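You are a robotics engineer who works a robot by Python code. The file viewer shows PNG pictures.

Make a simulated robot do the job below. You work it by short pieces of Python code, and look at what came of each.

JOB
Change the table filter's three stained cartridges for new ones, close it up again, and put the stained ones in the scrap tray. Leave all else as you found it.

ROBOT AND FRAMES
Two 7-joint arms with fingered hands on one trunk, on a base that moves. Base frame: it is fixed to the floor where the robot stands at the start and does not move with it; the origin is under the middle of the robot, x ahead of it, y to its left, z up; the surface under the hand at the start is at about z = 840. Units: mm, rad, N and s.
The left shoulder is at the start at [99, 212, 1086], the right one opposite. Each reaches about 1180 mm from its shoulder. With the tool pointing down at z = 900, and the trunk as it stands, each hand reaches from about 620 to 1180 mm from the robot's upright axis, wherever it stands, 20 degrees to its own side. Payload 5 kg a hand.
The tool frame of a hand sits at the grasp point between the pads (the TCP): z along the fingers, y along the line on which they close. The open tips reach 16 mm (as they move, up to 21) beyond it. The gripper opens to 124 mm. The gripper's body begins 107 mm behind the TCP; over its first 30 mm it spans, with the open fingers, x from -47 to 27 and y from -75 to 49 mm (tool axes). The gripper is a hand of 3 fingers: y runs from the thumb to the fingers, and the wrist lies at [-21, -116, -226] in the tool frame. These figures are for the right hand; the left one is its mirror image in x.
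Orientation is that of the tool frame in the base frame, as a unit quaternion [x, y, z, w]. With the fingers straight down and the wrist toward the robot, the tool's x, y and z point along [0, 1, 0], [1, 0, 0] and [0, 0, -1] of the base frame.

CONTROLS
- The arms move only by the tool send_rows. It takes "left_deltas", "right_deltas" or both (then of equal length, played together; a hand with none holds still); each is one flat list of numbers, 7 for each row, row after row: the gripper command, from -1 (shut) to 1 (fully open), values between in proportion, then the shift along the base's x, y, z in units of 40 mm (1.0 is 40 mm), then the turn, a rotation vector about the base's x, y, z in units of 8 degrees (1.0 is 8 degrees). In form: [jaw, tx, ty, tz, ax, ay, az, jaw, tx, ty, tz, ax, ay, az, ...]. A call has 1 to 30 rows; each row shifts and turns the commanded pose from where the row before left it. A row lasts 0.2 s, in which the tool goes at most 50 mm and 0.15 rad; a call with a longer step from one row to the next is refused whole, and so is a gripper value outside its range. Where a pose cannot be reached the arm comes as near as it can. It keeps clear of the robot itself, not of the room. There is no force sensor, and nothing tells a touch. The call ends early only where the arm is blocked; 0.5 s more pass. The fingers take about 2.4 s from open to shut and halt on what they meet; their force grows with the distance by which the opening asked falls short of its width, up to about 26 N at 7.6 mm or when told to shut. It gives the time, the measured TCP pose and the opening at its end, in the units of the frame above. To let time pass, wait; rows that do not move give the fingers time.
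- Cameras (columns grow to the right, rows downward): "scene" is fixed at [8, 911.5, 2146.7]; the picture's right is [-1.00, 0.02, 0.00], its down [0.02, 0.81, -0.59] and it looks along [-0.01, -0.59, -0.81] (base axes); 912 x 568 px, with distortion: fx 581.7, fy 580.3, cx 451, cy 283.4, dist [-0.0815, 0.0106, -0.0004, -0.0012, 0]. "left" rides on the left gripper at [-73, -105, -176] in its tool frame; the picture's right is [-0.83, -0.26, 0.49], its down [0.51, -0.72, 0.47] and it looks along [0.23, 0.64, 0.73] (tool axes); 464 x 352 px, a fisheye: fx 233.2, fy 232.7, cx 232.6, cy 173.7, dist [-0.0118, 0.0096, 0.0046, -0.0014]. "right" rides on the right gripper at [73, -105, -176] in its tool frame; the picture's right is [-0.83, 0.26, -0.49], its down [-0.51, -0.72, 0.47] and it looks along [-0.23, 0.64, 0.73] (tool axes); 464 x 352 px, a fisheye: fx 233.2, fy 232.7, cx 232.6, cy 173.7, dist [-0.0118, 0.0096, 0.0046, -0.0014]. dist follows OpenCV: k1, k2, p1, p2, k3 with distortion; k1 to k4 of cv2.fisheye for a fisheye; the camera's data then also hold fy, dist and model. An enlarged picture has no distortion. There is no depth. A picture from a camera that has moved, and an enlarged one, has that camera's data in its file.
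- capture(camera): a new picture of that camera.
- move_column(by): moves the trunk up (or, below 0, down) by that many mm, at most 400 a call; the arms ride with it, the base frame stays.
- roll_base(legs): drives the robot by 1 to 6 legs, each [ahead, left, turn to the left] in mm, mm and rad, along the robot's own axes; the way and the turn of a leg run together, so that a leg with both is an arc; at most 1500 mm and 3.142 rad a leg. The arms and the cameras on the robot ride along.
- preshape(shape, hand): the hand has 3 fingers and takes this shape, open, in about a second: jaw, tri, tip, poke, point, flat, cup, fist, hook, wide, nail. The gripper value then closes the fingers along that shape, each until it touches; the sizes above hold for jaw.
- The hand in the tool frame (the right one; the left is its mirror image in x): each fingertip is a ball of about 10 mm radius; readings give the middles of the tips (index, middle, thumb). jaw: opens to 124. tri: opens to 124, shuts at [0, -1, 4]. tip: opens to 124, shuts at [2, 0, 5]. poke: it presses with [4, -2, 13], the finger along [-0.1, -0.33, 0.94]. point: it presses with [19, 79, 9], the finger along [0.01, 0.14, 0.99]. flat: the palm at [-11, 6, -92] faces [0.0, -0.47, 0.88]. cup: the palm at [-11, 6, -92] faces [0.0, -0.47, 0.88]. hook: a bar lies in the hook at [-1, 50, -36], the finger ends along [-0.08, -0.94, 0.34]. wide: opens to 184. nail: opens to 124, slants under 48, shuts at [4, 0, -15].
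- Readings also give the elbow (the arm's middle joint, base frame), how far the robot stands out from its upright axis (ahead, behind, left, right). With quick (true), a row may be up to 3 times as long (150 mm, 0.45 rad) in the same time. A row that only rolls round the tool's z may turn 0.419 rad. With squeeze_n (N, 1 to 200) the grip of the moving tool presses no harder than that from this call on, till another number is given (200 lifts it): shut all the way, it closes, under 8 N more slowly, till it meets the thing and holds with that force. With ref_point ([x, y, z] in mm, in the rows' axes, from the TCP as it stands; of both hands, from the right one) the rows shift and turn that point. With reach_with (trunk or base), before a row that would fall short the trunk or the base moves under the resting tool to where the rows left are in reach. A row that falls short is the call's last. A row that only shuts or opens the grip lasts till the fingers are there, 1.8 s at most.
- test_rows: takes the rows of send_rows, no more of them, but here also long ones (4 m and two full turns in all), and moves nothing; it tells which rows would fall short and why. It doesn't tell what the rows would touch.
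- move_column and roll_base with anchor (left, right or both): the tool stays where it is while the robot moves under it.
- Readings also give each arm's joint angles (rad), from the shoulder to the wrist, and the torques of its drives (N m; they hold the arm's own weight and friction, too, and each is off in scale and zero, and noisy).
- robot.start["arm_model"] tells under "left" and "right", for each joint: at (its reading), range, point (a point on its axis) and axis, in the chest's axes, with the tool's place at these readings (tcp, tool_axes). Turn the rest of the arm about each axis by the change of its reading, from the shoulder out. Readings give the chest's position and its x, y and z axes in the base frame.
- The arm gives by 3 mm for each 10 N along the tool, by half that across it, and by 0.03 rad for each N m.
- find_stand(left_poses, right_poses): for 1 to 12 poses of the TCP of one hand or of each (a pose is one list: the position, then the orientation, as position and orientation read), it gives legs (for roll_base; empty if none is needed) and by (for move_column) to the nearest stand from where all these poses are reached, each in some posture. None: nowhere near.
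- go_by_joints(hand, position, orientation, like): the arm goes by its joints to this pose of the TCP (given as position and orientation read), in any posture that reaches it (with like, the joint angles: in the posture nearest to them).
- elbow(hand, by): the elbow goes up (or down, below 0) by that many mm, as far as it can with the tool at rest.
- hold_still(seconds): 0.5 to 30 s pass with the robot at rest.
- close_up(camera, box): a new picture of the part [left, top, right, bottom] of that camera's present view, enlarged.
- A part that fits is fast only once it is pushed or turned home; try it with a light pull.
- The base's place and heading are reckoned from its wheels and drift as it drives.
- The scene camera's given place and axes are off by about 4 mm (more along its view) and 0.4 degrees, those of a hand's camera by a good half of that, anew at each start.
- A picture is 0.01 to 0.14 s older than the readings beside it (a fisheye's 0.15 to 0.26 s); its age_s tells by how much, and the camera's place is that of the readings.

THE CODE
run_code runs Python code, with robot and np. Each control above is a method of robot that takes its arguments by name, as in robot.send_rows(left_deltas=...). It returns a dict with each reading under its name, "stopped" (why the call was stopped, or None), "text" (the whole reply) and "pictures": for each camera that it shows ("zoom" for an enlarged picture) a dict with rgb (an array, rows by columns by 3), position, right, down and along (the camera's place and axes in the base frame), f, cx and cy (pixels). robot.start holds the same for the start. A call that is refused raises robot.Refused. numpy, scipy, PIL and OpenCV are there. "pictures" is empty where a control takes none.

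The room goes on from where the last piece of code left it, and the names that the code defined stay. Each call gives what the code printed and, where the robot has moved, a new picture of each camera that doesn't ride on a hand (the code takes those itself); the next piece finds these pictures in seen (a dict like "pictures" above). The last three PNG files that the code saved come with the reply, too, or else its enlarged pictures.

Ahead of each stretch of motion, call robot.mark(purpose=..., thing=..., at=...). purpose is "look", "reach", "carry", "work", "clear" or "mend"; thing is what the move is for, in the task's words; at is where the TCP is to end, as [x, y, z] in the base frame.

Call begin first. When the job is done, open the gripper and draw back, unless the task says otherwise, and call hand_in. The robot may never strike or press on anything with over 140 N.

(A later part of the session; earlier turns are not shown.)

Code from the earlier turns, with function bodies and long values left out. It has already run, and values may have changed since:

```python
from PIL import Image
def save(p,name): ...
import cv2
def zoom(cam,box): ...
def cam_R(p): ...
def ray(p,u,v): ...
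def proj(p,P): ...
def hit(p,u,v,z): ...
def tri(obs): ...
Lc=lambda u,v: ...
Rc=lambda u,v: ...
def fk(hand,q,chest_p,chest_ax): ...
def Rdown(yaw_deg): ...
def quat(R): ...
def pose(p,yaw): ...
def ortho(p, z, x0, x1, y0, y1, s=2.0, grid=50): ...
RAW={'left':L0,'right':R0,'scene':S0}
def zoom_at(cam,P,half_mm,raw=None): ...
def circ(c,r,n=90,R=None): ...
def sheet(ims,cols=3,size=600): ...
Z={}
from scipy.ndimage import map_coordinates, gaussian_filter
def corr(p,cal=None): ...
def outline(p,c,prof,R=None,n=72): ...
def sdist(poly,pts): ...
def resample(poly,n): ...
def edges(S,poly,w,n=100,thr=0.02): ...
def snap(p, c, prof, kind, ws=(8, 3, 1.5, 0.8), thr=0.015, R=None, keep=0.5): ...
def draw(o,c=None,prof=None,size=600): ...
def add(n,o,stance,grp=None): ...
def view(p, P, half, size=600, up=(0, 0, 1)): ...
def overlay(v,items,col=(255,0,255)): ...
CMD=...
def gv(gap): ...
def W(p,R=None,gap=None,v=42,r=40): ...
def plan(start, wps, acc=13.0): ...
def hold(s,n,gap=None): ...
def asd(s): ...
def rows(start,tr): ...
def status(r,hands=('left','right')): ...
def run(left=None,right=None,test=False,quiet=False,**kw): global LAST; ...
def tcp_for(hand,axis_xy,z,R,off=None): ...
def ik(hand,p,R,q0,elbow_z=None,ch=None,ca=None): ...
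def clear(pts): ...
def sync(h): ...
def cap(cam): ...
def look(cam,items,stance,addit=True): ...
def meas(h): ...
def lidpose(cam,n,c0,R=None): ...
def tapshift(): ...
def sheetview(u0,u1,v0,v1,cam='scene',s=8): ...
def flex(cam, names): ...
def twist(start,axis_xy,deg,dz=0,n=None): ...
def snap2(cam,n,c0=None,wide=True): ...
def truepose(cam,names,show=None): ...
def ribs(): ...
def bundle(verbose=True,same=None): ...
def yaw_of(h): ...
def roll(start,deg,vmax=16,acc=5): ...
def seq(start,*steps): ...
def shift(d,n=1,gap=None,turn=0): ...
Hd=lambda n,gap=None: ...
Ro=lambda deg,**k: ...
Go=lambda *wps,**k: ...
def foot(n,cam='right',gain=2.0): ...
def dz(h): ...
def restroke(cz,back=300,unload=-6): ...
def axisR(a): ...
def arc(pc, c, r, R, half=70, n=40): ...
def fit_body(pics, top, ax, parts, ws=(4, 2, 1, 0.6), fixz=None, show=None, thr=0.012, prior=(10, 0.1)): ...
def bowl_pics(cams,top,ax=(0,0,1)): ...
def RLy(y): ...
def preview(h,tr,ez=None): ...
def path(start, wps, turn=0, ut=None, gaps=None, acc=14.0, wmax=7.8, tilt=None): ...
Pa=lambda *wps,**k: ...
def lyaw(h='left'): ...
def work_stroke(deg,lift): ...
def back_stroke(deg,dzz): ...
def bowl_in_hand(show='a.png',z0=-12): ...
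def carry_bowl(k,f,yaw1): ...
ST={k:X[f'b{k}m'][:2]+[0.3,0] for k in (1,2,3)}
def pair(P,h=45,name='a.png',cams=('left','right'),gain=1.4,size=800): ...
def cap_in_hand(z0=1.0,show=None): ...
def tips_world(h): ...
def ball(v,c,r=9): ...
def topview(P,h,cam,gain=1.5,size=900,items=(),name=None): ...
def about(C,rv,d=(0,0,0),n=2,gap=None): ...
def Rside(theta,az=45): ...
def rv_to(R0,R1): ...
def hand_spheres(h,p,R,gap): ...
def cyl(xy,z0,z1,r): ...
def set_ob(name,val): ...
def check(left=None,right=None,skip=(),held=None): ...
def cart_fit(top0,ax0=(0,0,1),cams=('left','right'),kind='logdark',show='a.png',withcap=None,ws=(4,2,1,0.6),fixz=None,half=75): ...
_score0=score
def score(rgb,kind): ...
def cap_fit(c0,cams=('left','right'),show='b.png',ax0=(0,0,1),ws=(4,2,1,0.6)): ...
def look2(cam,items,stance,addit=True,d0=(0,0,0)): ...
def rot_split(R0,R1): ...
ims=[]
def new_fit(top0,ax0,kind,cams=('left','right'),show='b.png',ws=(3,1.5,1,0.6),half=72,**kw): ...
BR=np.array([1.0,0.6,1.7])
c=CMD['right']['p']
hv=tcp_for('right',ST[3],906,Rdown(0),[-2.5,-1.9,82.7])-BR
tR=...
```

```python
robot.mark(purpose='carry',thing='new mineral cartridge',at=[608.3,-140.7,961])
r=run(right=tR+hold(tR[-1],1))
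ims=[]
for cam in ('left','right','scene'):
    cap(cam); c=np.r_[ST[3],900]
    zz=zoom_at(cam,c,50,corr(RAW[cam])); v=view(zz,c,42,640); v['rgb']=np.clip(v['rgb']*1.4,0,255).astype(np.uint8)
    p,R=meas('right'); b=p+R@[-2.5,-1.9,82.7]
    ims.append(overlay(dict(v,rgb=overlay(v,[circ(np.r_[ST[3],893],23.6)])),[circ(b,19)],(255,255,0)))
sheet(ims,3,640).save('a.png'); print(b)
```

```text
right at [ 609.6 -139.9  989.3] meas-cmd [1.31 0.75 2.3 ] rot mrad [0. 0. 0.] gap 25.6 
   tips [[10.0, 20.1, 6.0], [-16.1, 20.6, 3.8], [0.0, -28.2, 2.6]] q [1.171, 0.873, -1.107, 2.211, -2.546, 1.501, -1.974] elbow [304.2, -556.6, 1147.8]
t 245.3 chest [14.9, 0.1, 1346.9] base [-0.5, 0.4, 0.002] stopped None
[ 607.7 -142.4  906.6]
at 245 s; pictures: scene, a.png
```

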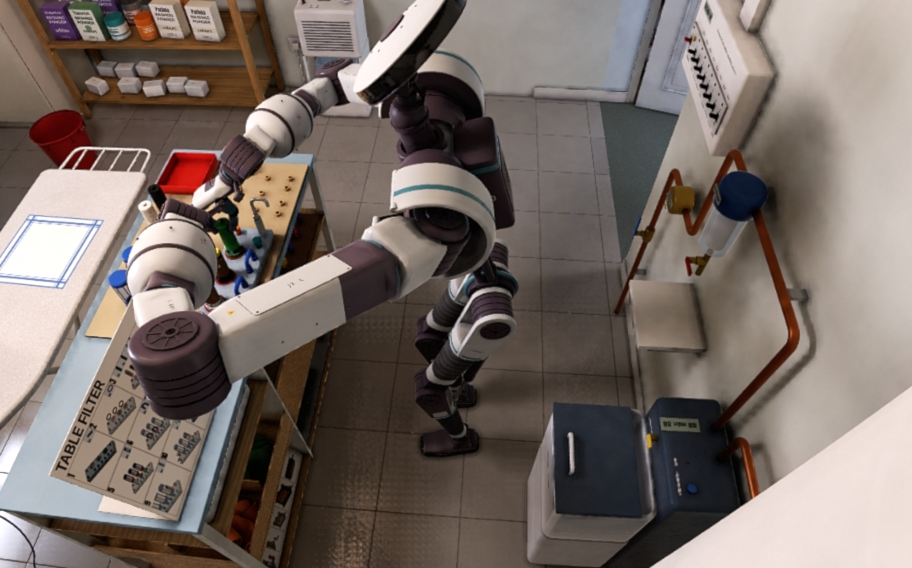

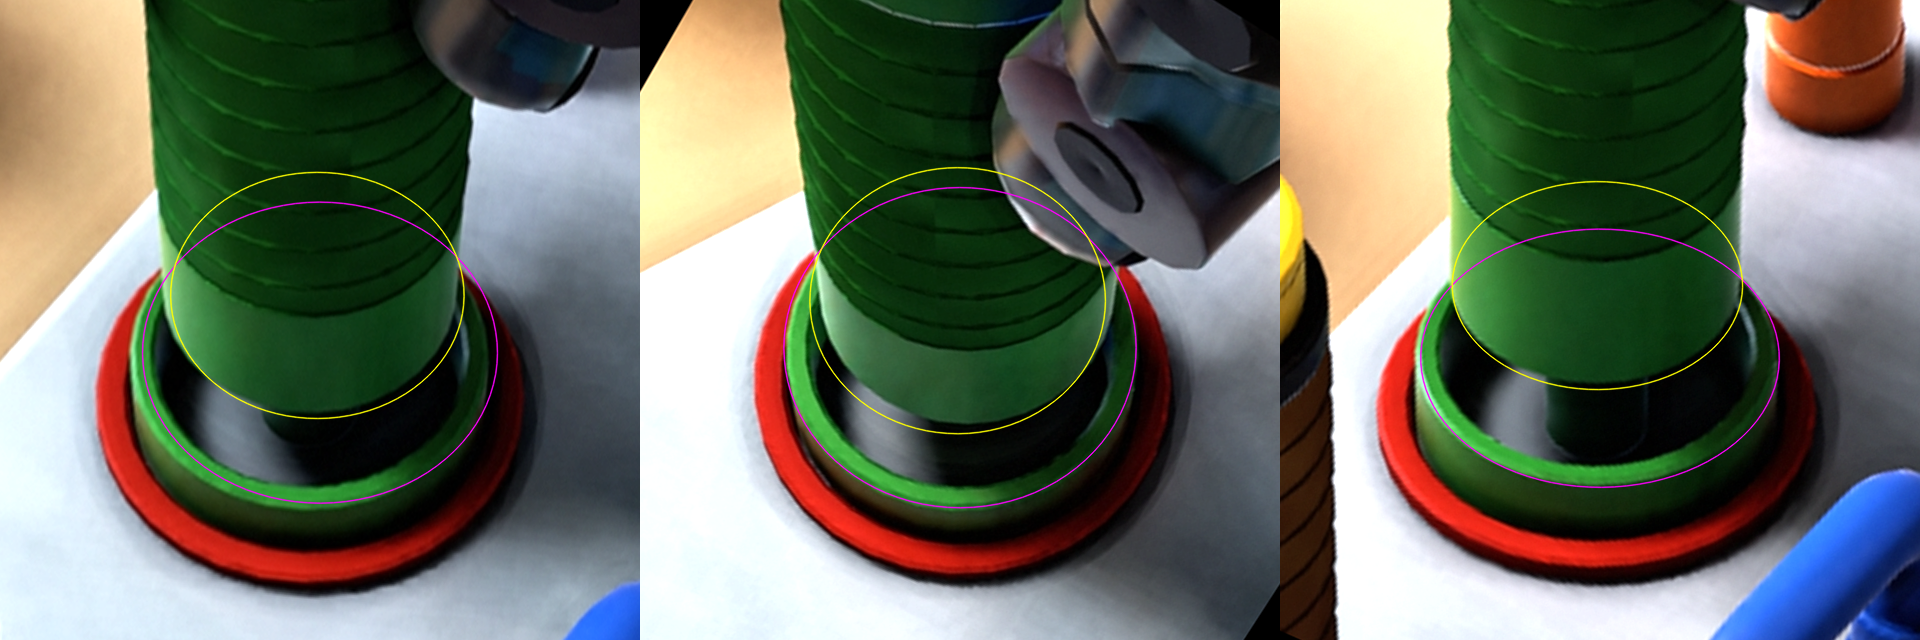

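```python
p,R=meas('right'); t0=p+R@[-3.6,-1.5,-15.3]
def score(rgb,kind):
    f=rgb.astype(float); r,g,b=f[...,0],f[...,1],f[...,2]
    if kind=='noblue': return gaussian_filter(-np.log(b+8)/2,0.8)
    if kind=='ylin': return gaussian_filter((np.minimum(r,g*1.3)-b)/255,0.8)
    if kind=='nored': return gaussian_filter(-r/255,0.8)
    if kind=='glin': return gaussian_filter((g-r)/128,0.8)
    if kind=='blin': return gaussian_filter(-b/200,0.8)
    return _score0(rgb,kind)
top,ax=new_fit(t0,[0,0,1],'nored',cams=('left','right','scene'),fixz=t0[2],ws=(2.5,1.5,1,0.6))
top,ax=new_fit(t0,[0,0,1],'green',cams=('left','right','scene'),fixz=t0[2],ws=(2.5,1.5,1,0.6),show='a.png')
```

```text
top [ 608.39 -144.31 1004.45] tilt mrad [-4.36 -3.4 ] bottom [ 608.81 -143.98  906.45] | right tool top [ -4.41  -1.21 -15.15] bottom [-4.08 -0.79 82.85]
top [ 608.47 -144.17 1004.51] tilt mrad [  4.98 -18.82] bottom [ 607.98 -142.32  906.53] | right tool top [ -4.27  -1.13 -15.21] bottom [-2.42 -1.62 82.77]
at 245 s; pictures: b.png, a.png
```

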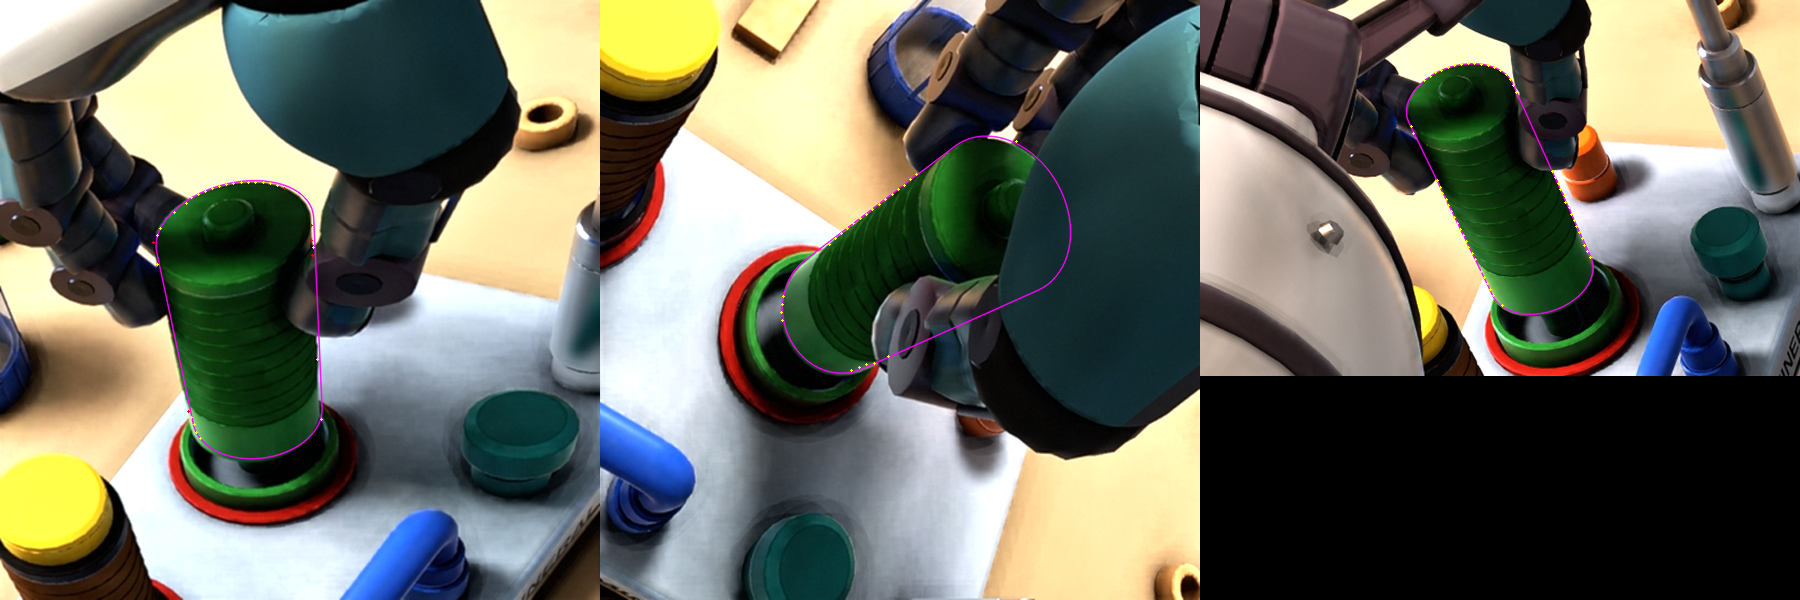

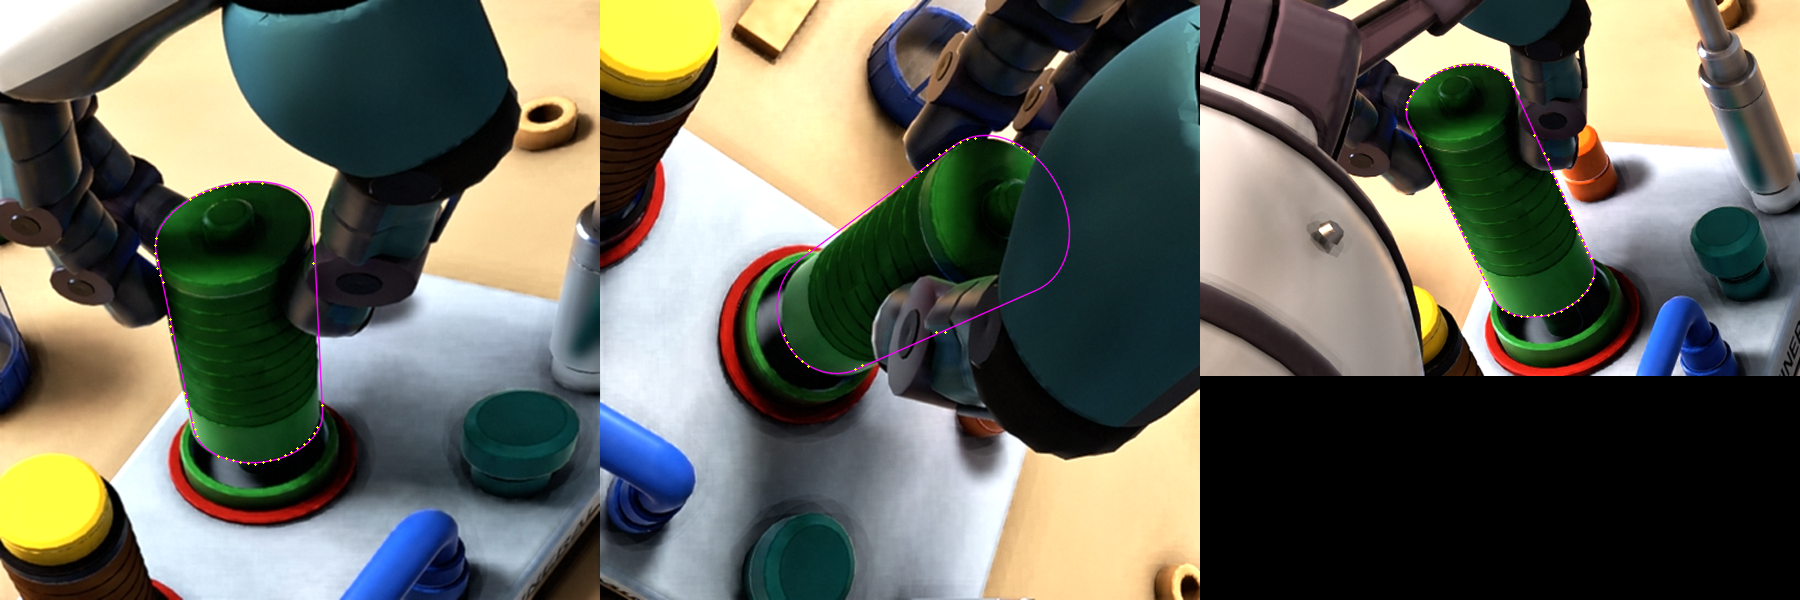

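```python
def foot_view(k,cams=('left','right','scene'),z=895,name='a.png',h=42,items=None):
    ims=[]
    for cam in cams:
        cap(cam); c=np.r_[ST[k],z]
        zz=zoom_at(cam,c,h*1.2,corr(RAW[cam])); v=view(zz,c,h,640); v['rgb']=np.clip(v['rgb']*1.4,0,255).astype(np.uint8)
        ims.append(overlay(v,items if items is not None else []))
    sheet(ims,len(cams),640).save(name)
c=CMD['right']['p']
tR=path(CMD['right'],[W(c+[-0.4,1.0,-7],v=6,r=2),W(c+[-0.4,1.2,-27],v=5)])
r=run(right=tR+hold(tR[-1],1))
foot_view(3)
p,R=meas('right'); t0=p+R@[-4.3,-1.2,-15.2]
top,ax=new_fit(t0,[0,0,1],'green',cams=('left','right','scene'),ws=(2,1,0.6))
```

```text
right at [ 608.4 -139.3  963.4] meas-cmd [0.51 0.15 3.4 ] rot mrad [-0.   -0.    2.83] gap 25.5 
   tips [[10.0, 20.1, 6.0], [-16.1, 20.6, 3.8], [0.3, -27.0, 3.0]] q [1.138, 0.871, -1.129, 2.192, -2.59, 1.464, -1.965] elbow [302.0, -556.6, 1138.4]
t 247.1 chest [14.4, 0.2, 1347.0] base [-0.5, 0.4, 0.002] stopped None
top [ 607.01 -141.94  980.92] tilt mrad [  9.05 -14.35] bottom [ 606.13 -140.54  882.94] | right tool top [ -2.64  -1.39 -17.52] bottom [-1.23 -2.28 80.46]
at 247 s; pictures: scene, a.png, b.png
```

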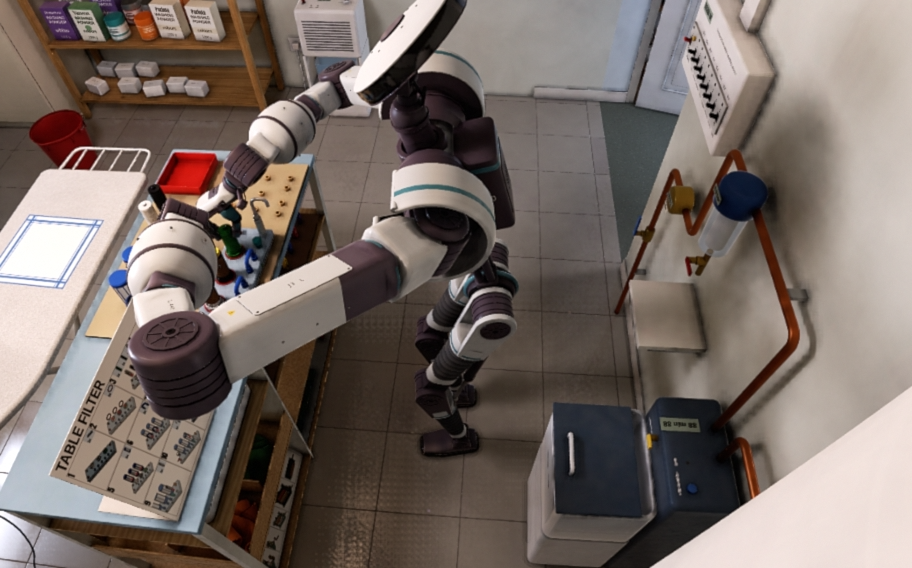

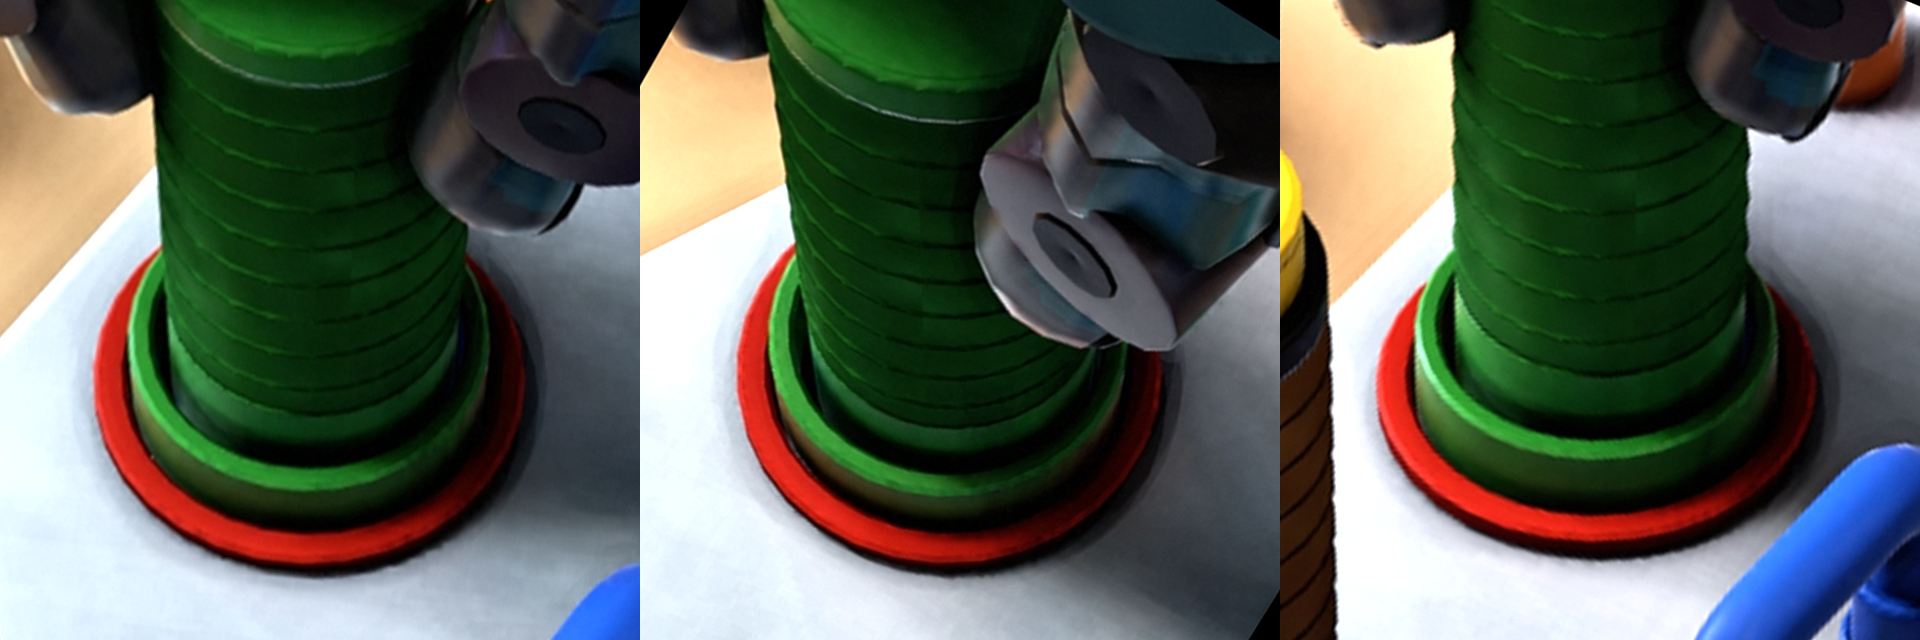

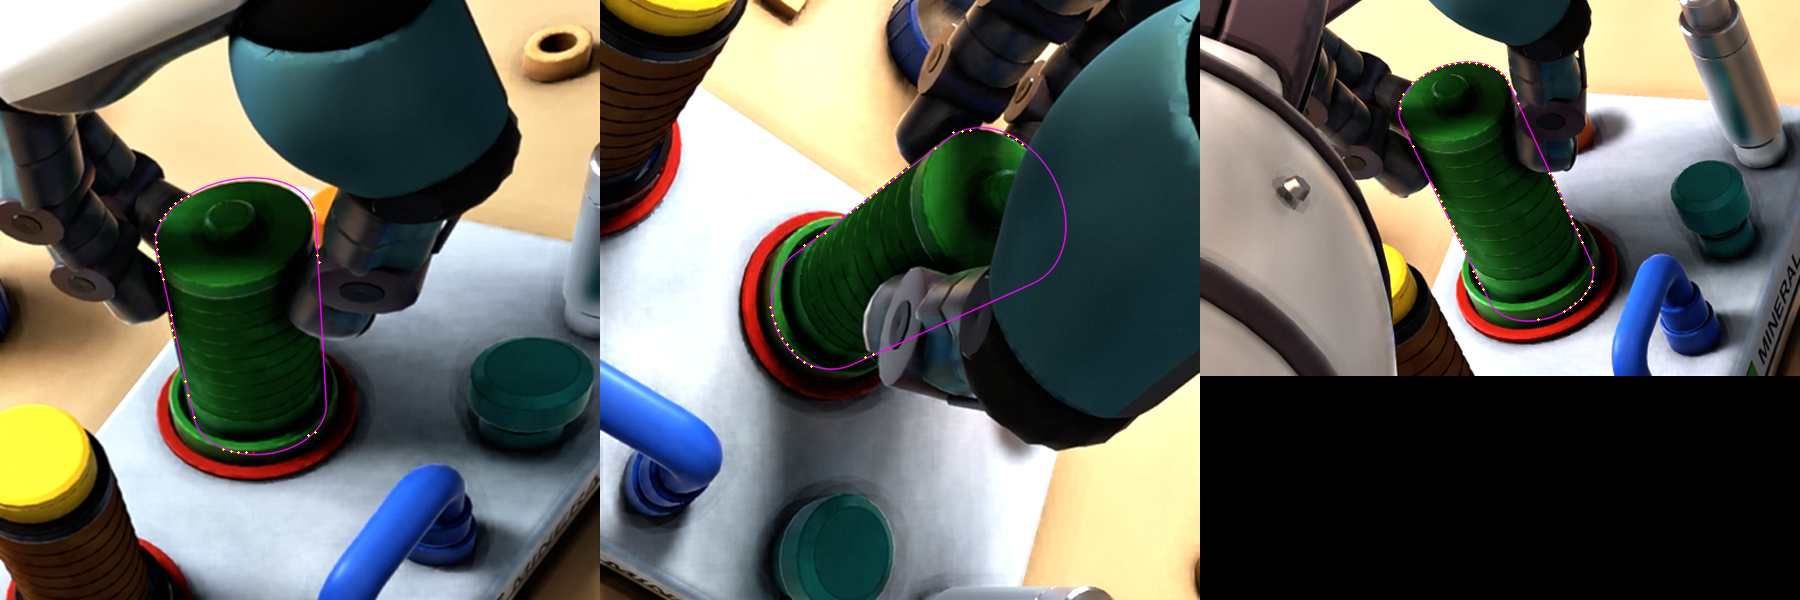

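```python
def side(k,cam='scene',z=930,h=70,size=800,gain=1.5):
    cap(cam); c=np.r_[ST[k],z]; zz=zoom_at(cam,c,h*1.15,corr(RAW[cam])); v=view(zz,c,h,size); v['rgb']=np.clip(v['rgb']*gain,0,255).astype(np.uint8); return v
def vshift(v0,v1,P,hw=12,hh=12,m=8):
    # shift (right, up-as-z) in mm of the patch round P between two views
    u=proj(v0,P)[0]; ppm=v0['f']/np.linalg.norm(np.array(P)-v0['position']); a,b,mm=int(hw*ppm),int(hh*ppm),int(m*ppm); x,y=int(u[0]),int(u[1])
    A=cv2.cvtColor(v0['rgb'],cv2.COLOR_RGB2GRAY).astype(np.float32); B=cv2.cvtColor(v1['rgb'],cv2.COLOR_RGB2GRAY).astype(np.float32)
    A=np.log(A+10);B=np.log(B+10)
    rr=cv2.matchTemplate(B[y-b-mm:y+b+mm,x-a-mm:x+a+mm],A[y-b:y+b,x-a:x+a],cv2.TM_CCOEFF_NORMED); _,mx,_,(i,j)=cv2.minMaxLoc(rr)
    def sub(r0,r1,r2): return 0.5*(r0-r2)/(r0-2*r1+r2) if r0-2*r1+r2<0 else 0
    di=sub(*rr[j,i-1:i+2]) if 0<i<rr.shape[1]-1 else 0; dj=sub(*rr[j-1:j+2,i]) if 0<j<rr.shape[0]-1 else 0
    return round((i+di-mm)/ppm,2),round(-(j+dj-mm)/ppm/abs(v0['down'][2]),2),round(mx,2)
v0=side(3)
robot.mark(purpose='work',thing='new mineral cartridge, pressed home',at=[608.3,-139.5,961])
r=run(right=seq(CMD['right'],shift([0,0,-6],3),Hd(2)))
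v1=side(3)
print('top',vshift(v0,v1,np.r_[ST[3],980],12,12),'band',vshift(v0,v1,np.r_[ST[3]+[-9,16],912],9,9,3),'ring',vshift(v0,v1,np.r_[ST[3]+[-12,22],882],18,5,3))
sheet([v0['rgb'],v1['rgb']],2,800).save('a.png')
```

```text
right at [ 609.8 -140.3  963.5] meas-cmd [ 1.91 -0.85  9.5 ] rot mrad [-0.   -5.66  2.83] gap 26.0 
   tips [[10.7, 18.6, 5.2], [-16.1, 20.6, 3.8], [1.0, -25.8, 2.8]] q [1.136, 0.871, -1.131, 2.19, -2.595, 1.459, -1.965] elbow [295.9, -556.7, 1139.9]
t 248.2 chest [14.0, 0.6, 1345.2] base [-0.5, 0.4, 0.002] stopped None
top (np.float64(-0.11), np.float64(-0.03), 0.99) band (np.float64(0.19), np.float64(-0.18), 0.97) ring (np.float64(-0.0), np.float64(-0.11), 0.99)
at 248 s; pictures: scene, a.png
```

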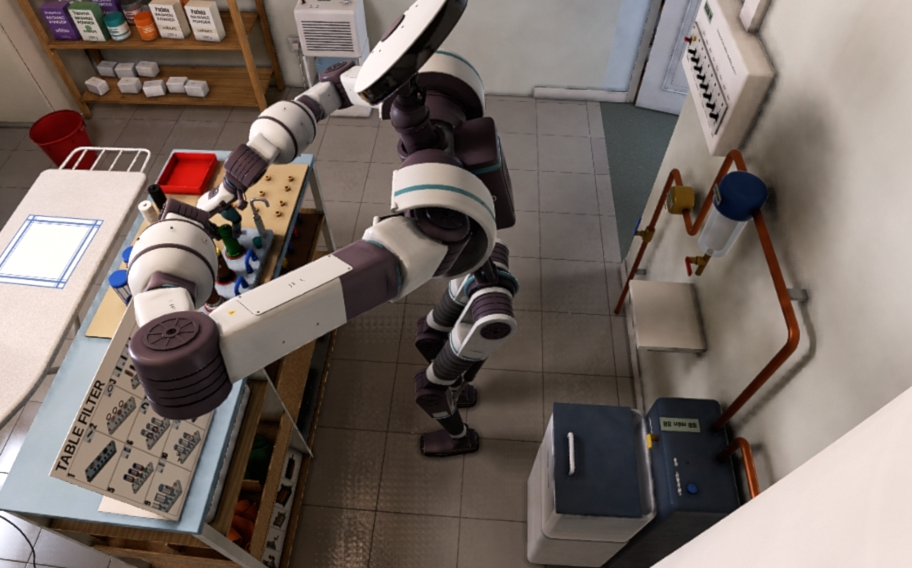

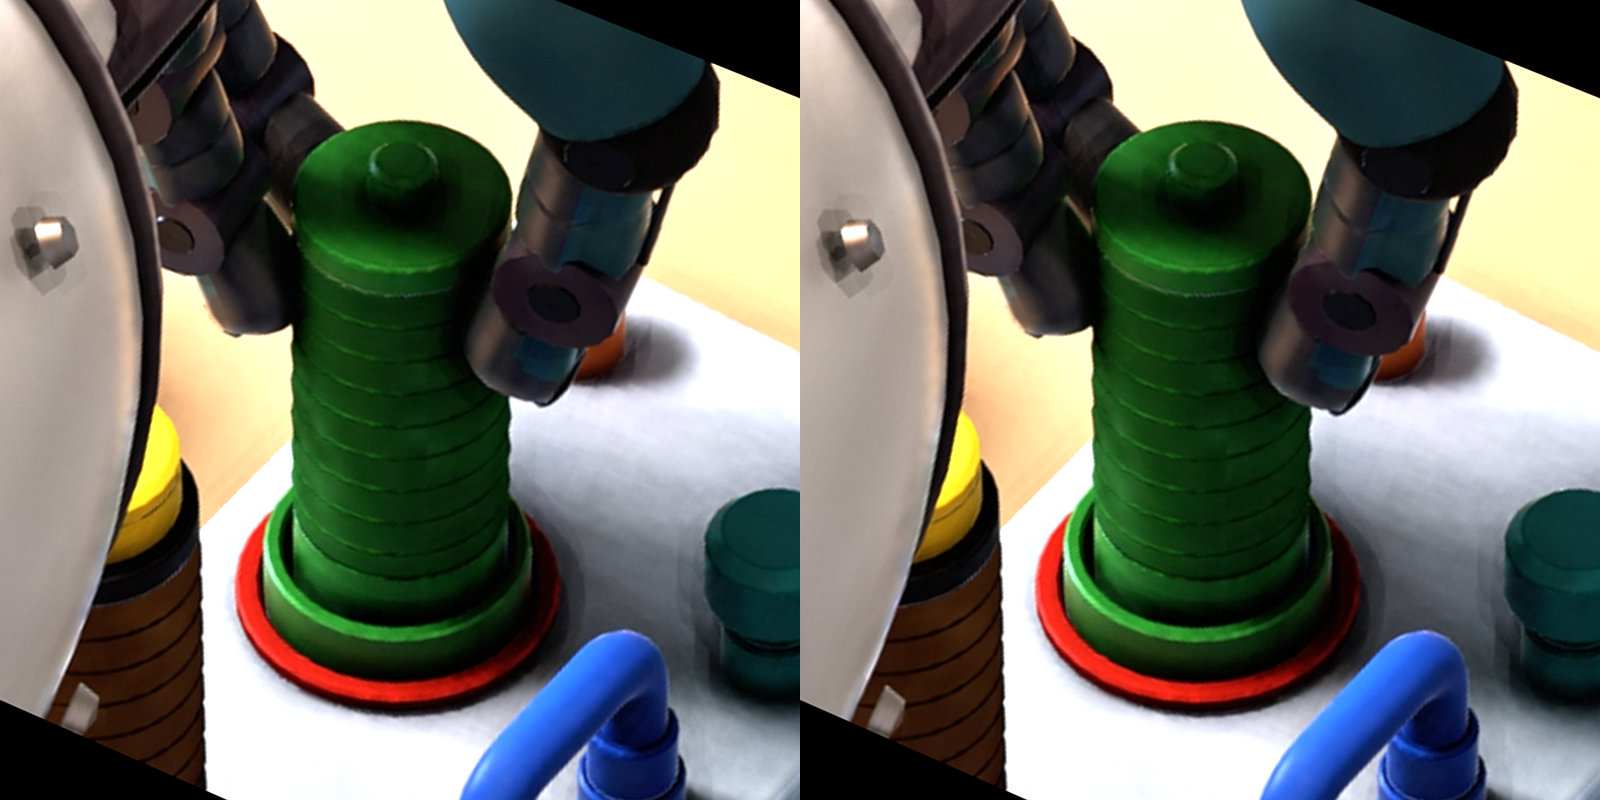

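```python
cap('left'); ims=[]
for k in (1,2,3):
    c=np.r_[ST[k],935]; zz=zoom_at('left',c,75,corr(RAW['left'])); v=view(zz,c,60,660); v['rgb']=np.clip(v['rgb']*1.9,0,255).astype(np.uint8)
    ims.append(overlay(v,[circ(np.r_[ST[k],893],23.6),circ(np.r_[ST[k],900],19),circ(np.r_[ST[k],972],19)]))
sheet(ims,3,660).save('a.png')
print([k for k in Z])
```

```text
[('b1', 'left', 0), ('b1', 'right', 0), ('b1', 'scene', 0), ('b2', 'left', 0), ('b2', 'right', 0), ('b2', 'scene', 0), ('b3', 'right', 0), ('b3', 'scene', 0), ('g', 'left', 0), ('g', 'right', 0), ('g', 'scene', 0), ('w', 'left', 0), ('w', 'right', 0), ('w', 'scene', 0), ('k', 'left', 0), ('k', 'right', 0), ('k', 'scene', 0), ('gauge', 'left', 0), ('gauge', 'scene', 0), ('orange', 'right', 0), ('orange', 'scene', 0), ('s1', 'right', 0), ('s1', 'scene', 0), ('s2', 'right', 0), ('s2', 'scene', 0), ('s3', 'right', 0), ('s3', 'scene', 0), ('s4', 'right', 0), ('s4', 'scene', 0), ('s5', 'right', 0), ('s5', 'scene', 0), ('s6', 'right', 0), ('s6', 'scene', 0), ('b1full', 'scene', 0), ('b3full', 'right', 0), ('wfull', 'right', 0), ('gfull', 'left', 0), 'tap_s', 'tap_r', 'tray_s', 'tray_r', 'st1_left', 'st2_left']
at 248 s; pictures: a.png
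```

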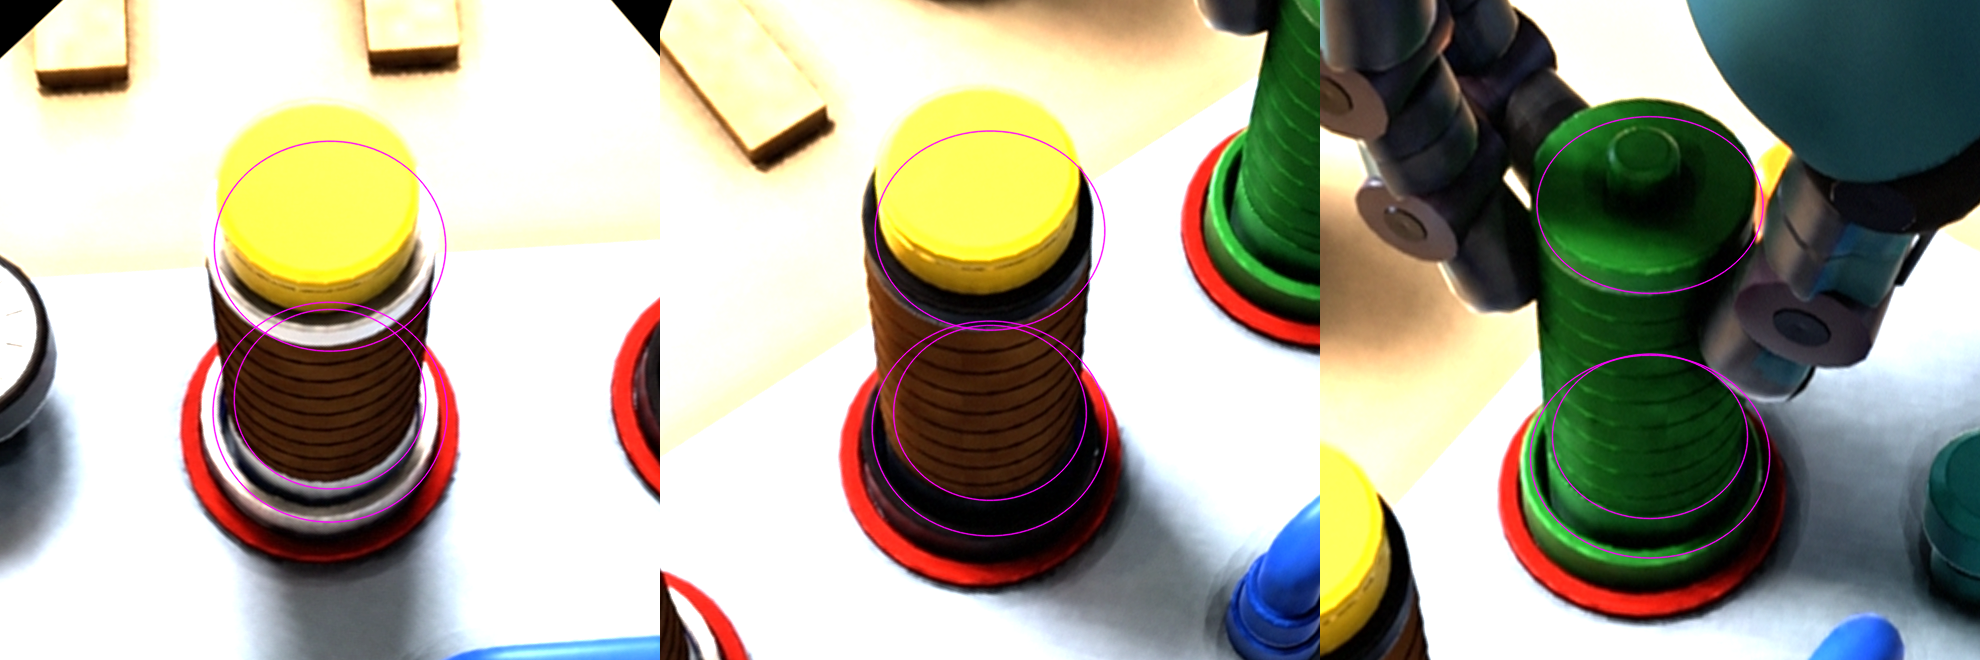

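```python
robot.mark(purpose='work',thing='new mineral cartridge, light pull',at=[608.3,-139.5,965])
r=run(right=seq(CMD['right'],shift([0,0,9.6],3),Hd(2)))
v2=side(3)
print('top',vshift(v0,v2,np.r_[ST[3],980],12,12),'band',vshift(v0,v2,np.r_[ST[3]+[-9,16],912],9,9,3),'ring',vshift(v0,v2,np.r_[ST[3]+[-12,22],882],18,5,3))
sheet([v1['rgb'],v2['rgb']],2,800).save('a.png')
```

```text
right at [ 608.7 -139.   966.1] meas-cmd [0.81 0.45 2.5 ] rot mrad [ 1.41 -1.41  4.24] gap 25.6 
   tips [[10.7, 18.6, 5.2], [-16.1, 20.6, 3.8], [0.9, -28.2, 3.2]] q [1.141, 0.871, -1.129, 2.194, -2.588, 1.466, -1.965] elbow [300.0, -556.1, 1140.9]
t 249.3 chest [15.3, -0.9, 1346.4] base [-0.5, 0.4, 0.002] stopped None
top (np.float64(0.2), np.float64(2.19), 0.98) band (np.float64(0.22), np.float64(1.75), 0.93) ring (np.float64(-0.01), np.float64(0.06), 1.0)
at 249 s; pictures: scene, a.png
```

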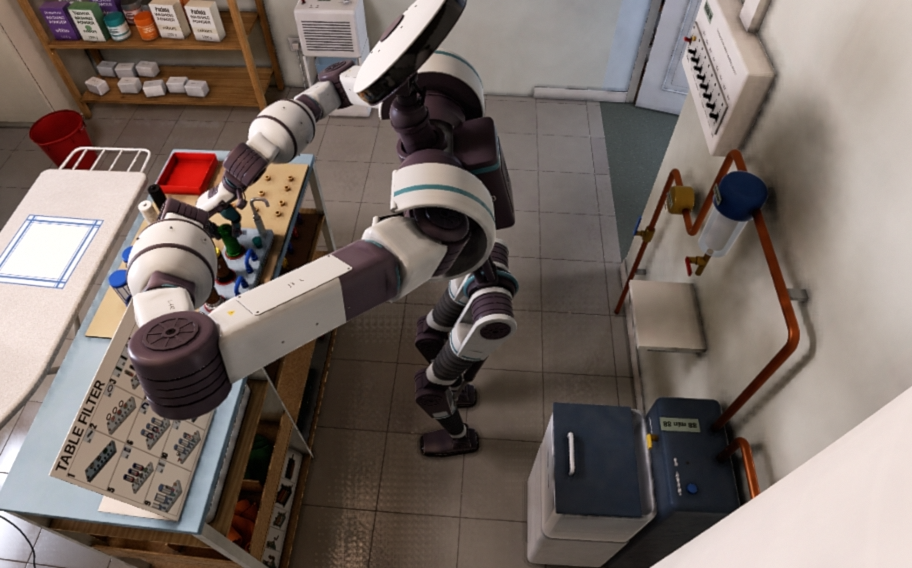

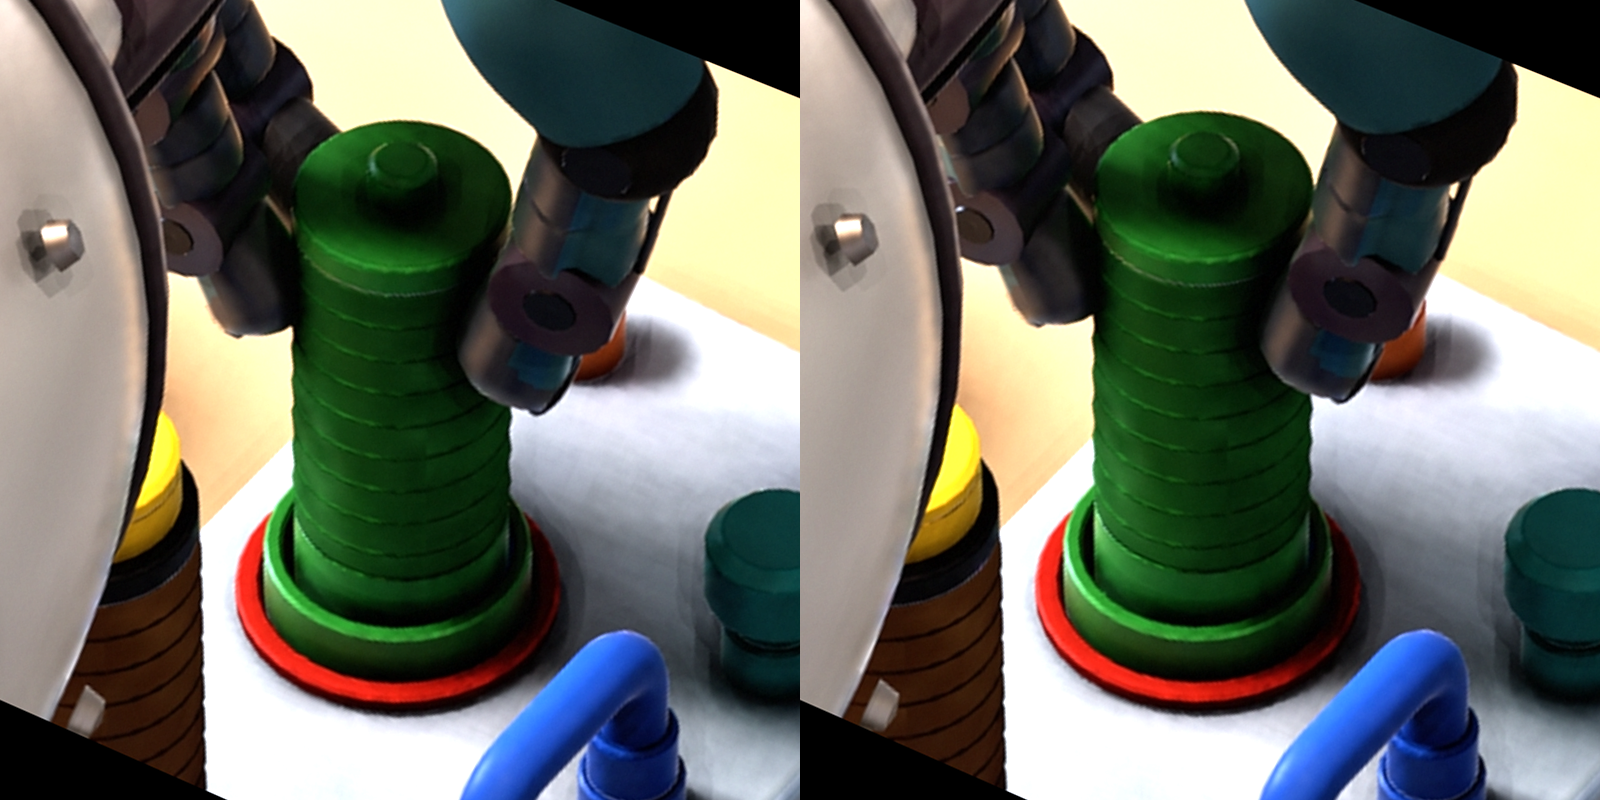

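```python
import glob
print(sorted(glob.glob('*.png')))
cap('left'); 
z=zoom('left',[40,235,310,352]); Image.fromarray(z['rgb']).save('a.png'); print(z['rgb'].shape)
```

```text
['a.png', 'b.png', 'c.png', 'left.png', 'right.png']
(464, 464, 3)
at 249 s; pictures: a.png
```

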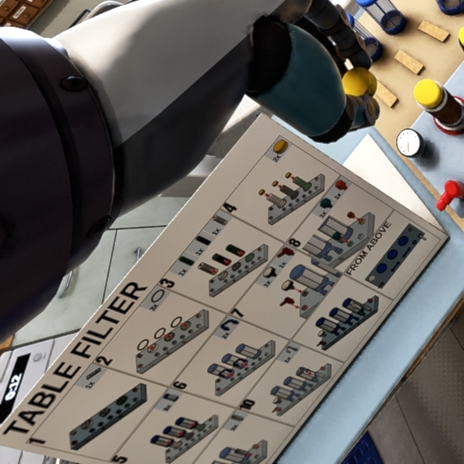

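```python
ims=[]
for (u0,u1,v0,v1) in [(0.5,0.76,0.08,0.42),(0.74,1.0,0.08,0.42)]:
    try: ims.append(sheetview(u0,u1,v0,v1,'left',7))
    except Exception as e: print(e)
sheet(ims,2,800).save('a.png')
cap('scene')
try: Image.fromarray(sheetview(0.0,0.26,0.38,0.72,'scene',7)).save('b.png')
except Exception as e: print(e)
```

```text
at 249 s; pictures: a.png, b.png
```

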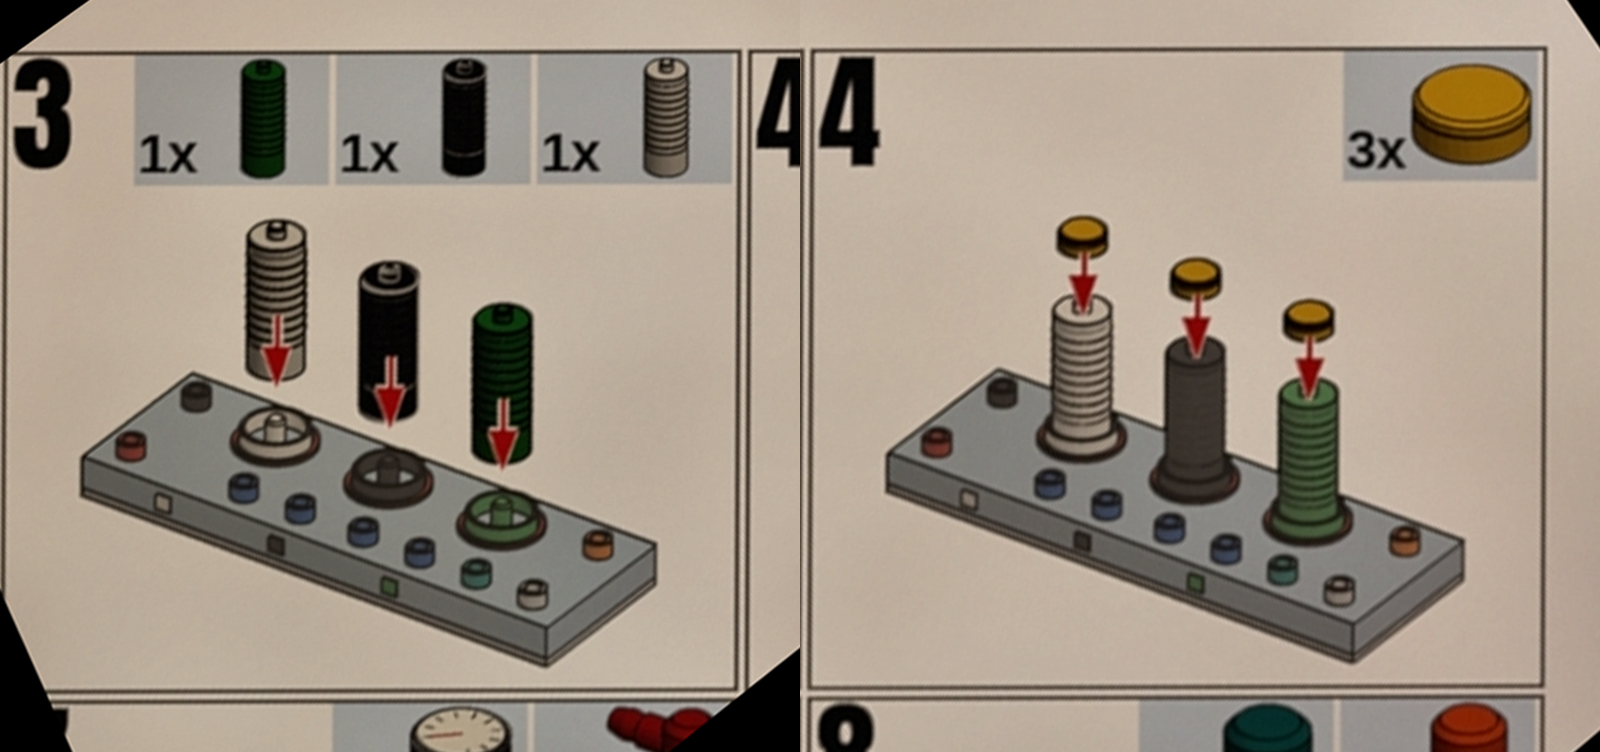

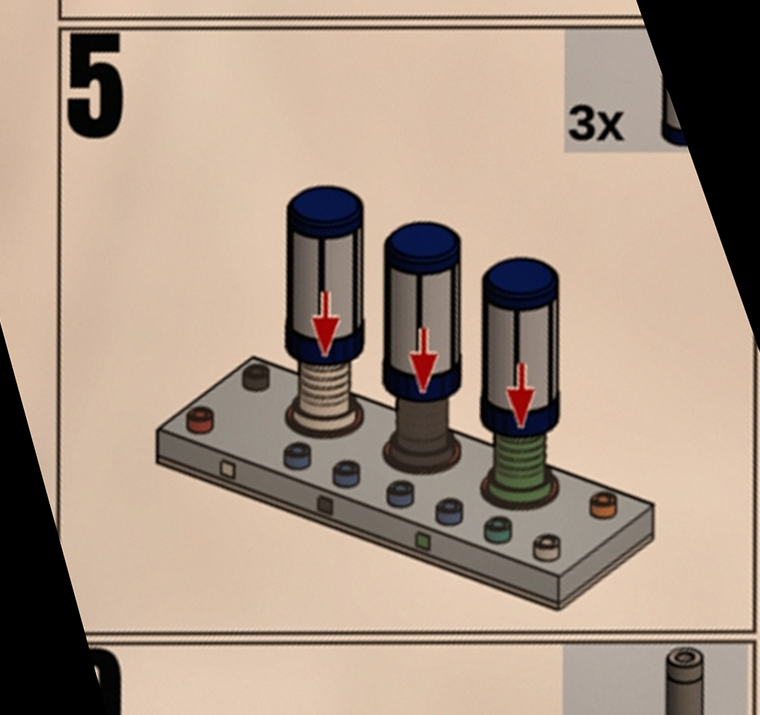

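```python
c=CMD['right']['p']
robot.mark(purpose='work',thing='new mineral cartridge, lifted clear and pressed home again',at=[608.3,-139.5,962])
tR=path(CMD['right'],[W(np.r_[c[:2],982.5],v=8)])
tR+=path(asd(tR[-1]),[W(np.r_[c[:2],962],v=6,r=1),W(np.r_[c[:2],949],v=3.5)])
r=run(right=tR+hold(tR[-1],2))
v3=side(3)
print('top',vshift(v0,v3,np.r_[ST[3],980],12,12),'band',vshift(v0,v3,np.r_[ST[3]+[-9,16],912],9,9,3),'ring',vshift(v0,v3,np.r_[ST[3]+[-12,22],882],18,5,3))
sheet([v1['rgb'],v3['rgb']],2,800).save('a.png')
```

```text
right at [ 609.2 -138.4  961.8] meas-cmd [ 1.31  1.05 12.8 ] rot mrad [ 1.41 -9.9   2.83] gap 26.1 
   tips [[8.1, 18.6, 4.5], [-16.1, 20.6, 3.8], [0.9, -28.2, 3.2]] q [1.136, 0.871, -1.134, 2.189, -2.601, 1.456, -1.962] elbow [297.8, -558.1, 1138.5]
t 252.0 chest [13.2, -0.1, 1346.8] base [-0.5, 0.4, 0.002] stopped None
Traceback (most recent call last):
  File "code104", line 7, in <module>
    print('top',vshift(v0,v3,np.r_[ST[3],980],12,12),'band',vshift(v0,v3,np.r_[ST[3]+[-9,16],912],9,9,3),'ring',vshift(v0,v3,np.r_[ST[3]+[-12,22],882],18,5,3))
                ~~~~~~^^^^^^^^^^^^^^^^^^^^^^^^^^^^^^
  File "code99", line 5, in vshift
    u=proj(v0,P)[0]; ppm=v0['f']/np.linalg.norm(np.array(P)-v0['position']); a,b,mm=int(hw*ppm),int(hh*ppm),int(m*ppm); x,y=int(u[0]),int(u[1])
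      ~~~~^^^^^^
  File "code5", line 19, in proj
    P=np.atleast_2d(np.array(P,float)); c=(P-p['position'])@cam_R(p).T
                                             ~^^^^^^^^^^^^
TypeError: 'float' object is not subscriptable
at 252 s; pictures: scene, 675_zoom.png
```

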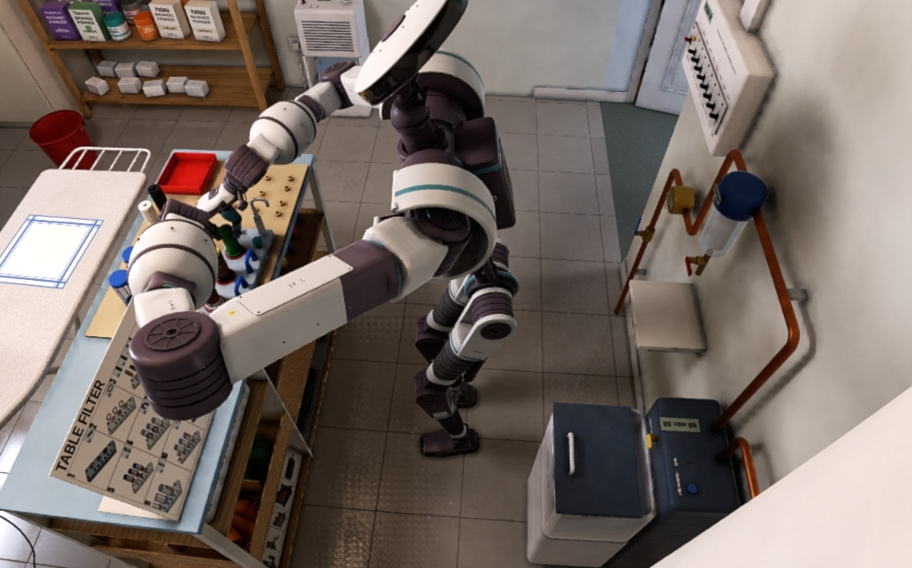

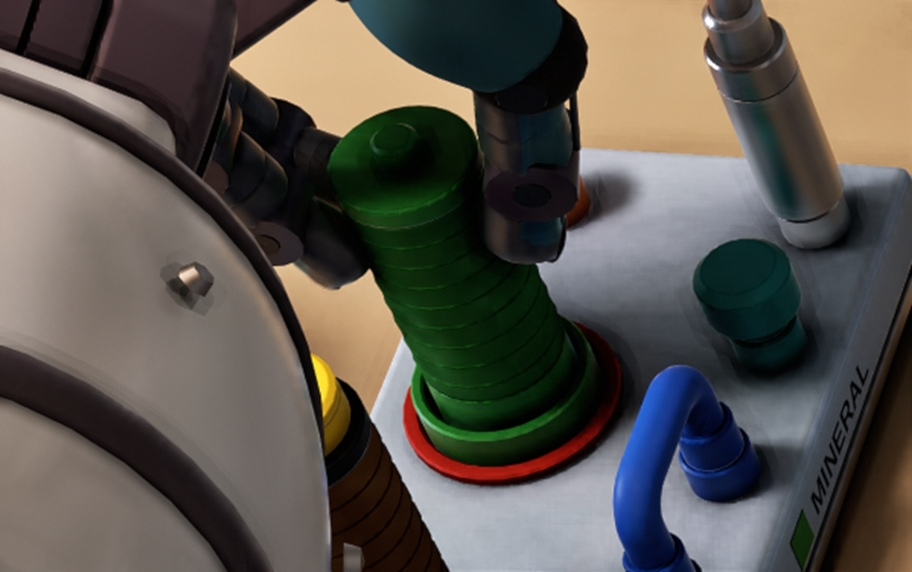

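```python
def seatshift(va,vb,k):
    print('top',[float(x) for x in vshift(va,vb,np.r_[ST[k],980],12,12)],'band',[float(x) for x in vshift(va,vb,np.r_[ST[k]+[-9,16],912],9,9,3)],'ring',[float(x) for x in vshift(va,vb,np.r_[ST[k]+[-12,22],882],18,5,3)])
seatshift(v2,v3,3)
sheet([v2['rgb'],v3['rgb']],2,800).save('a.png')
```

```text
top [-0.25, -2.66, 0.99] band [-0.25, -2.17, 0.89] ring [0.13, -0.16, 0.99]
at 252 s; pictures: a.png
```

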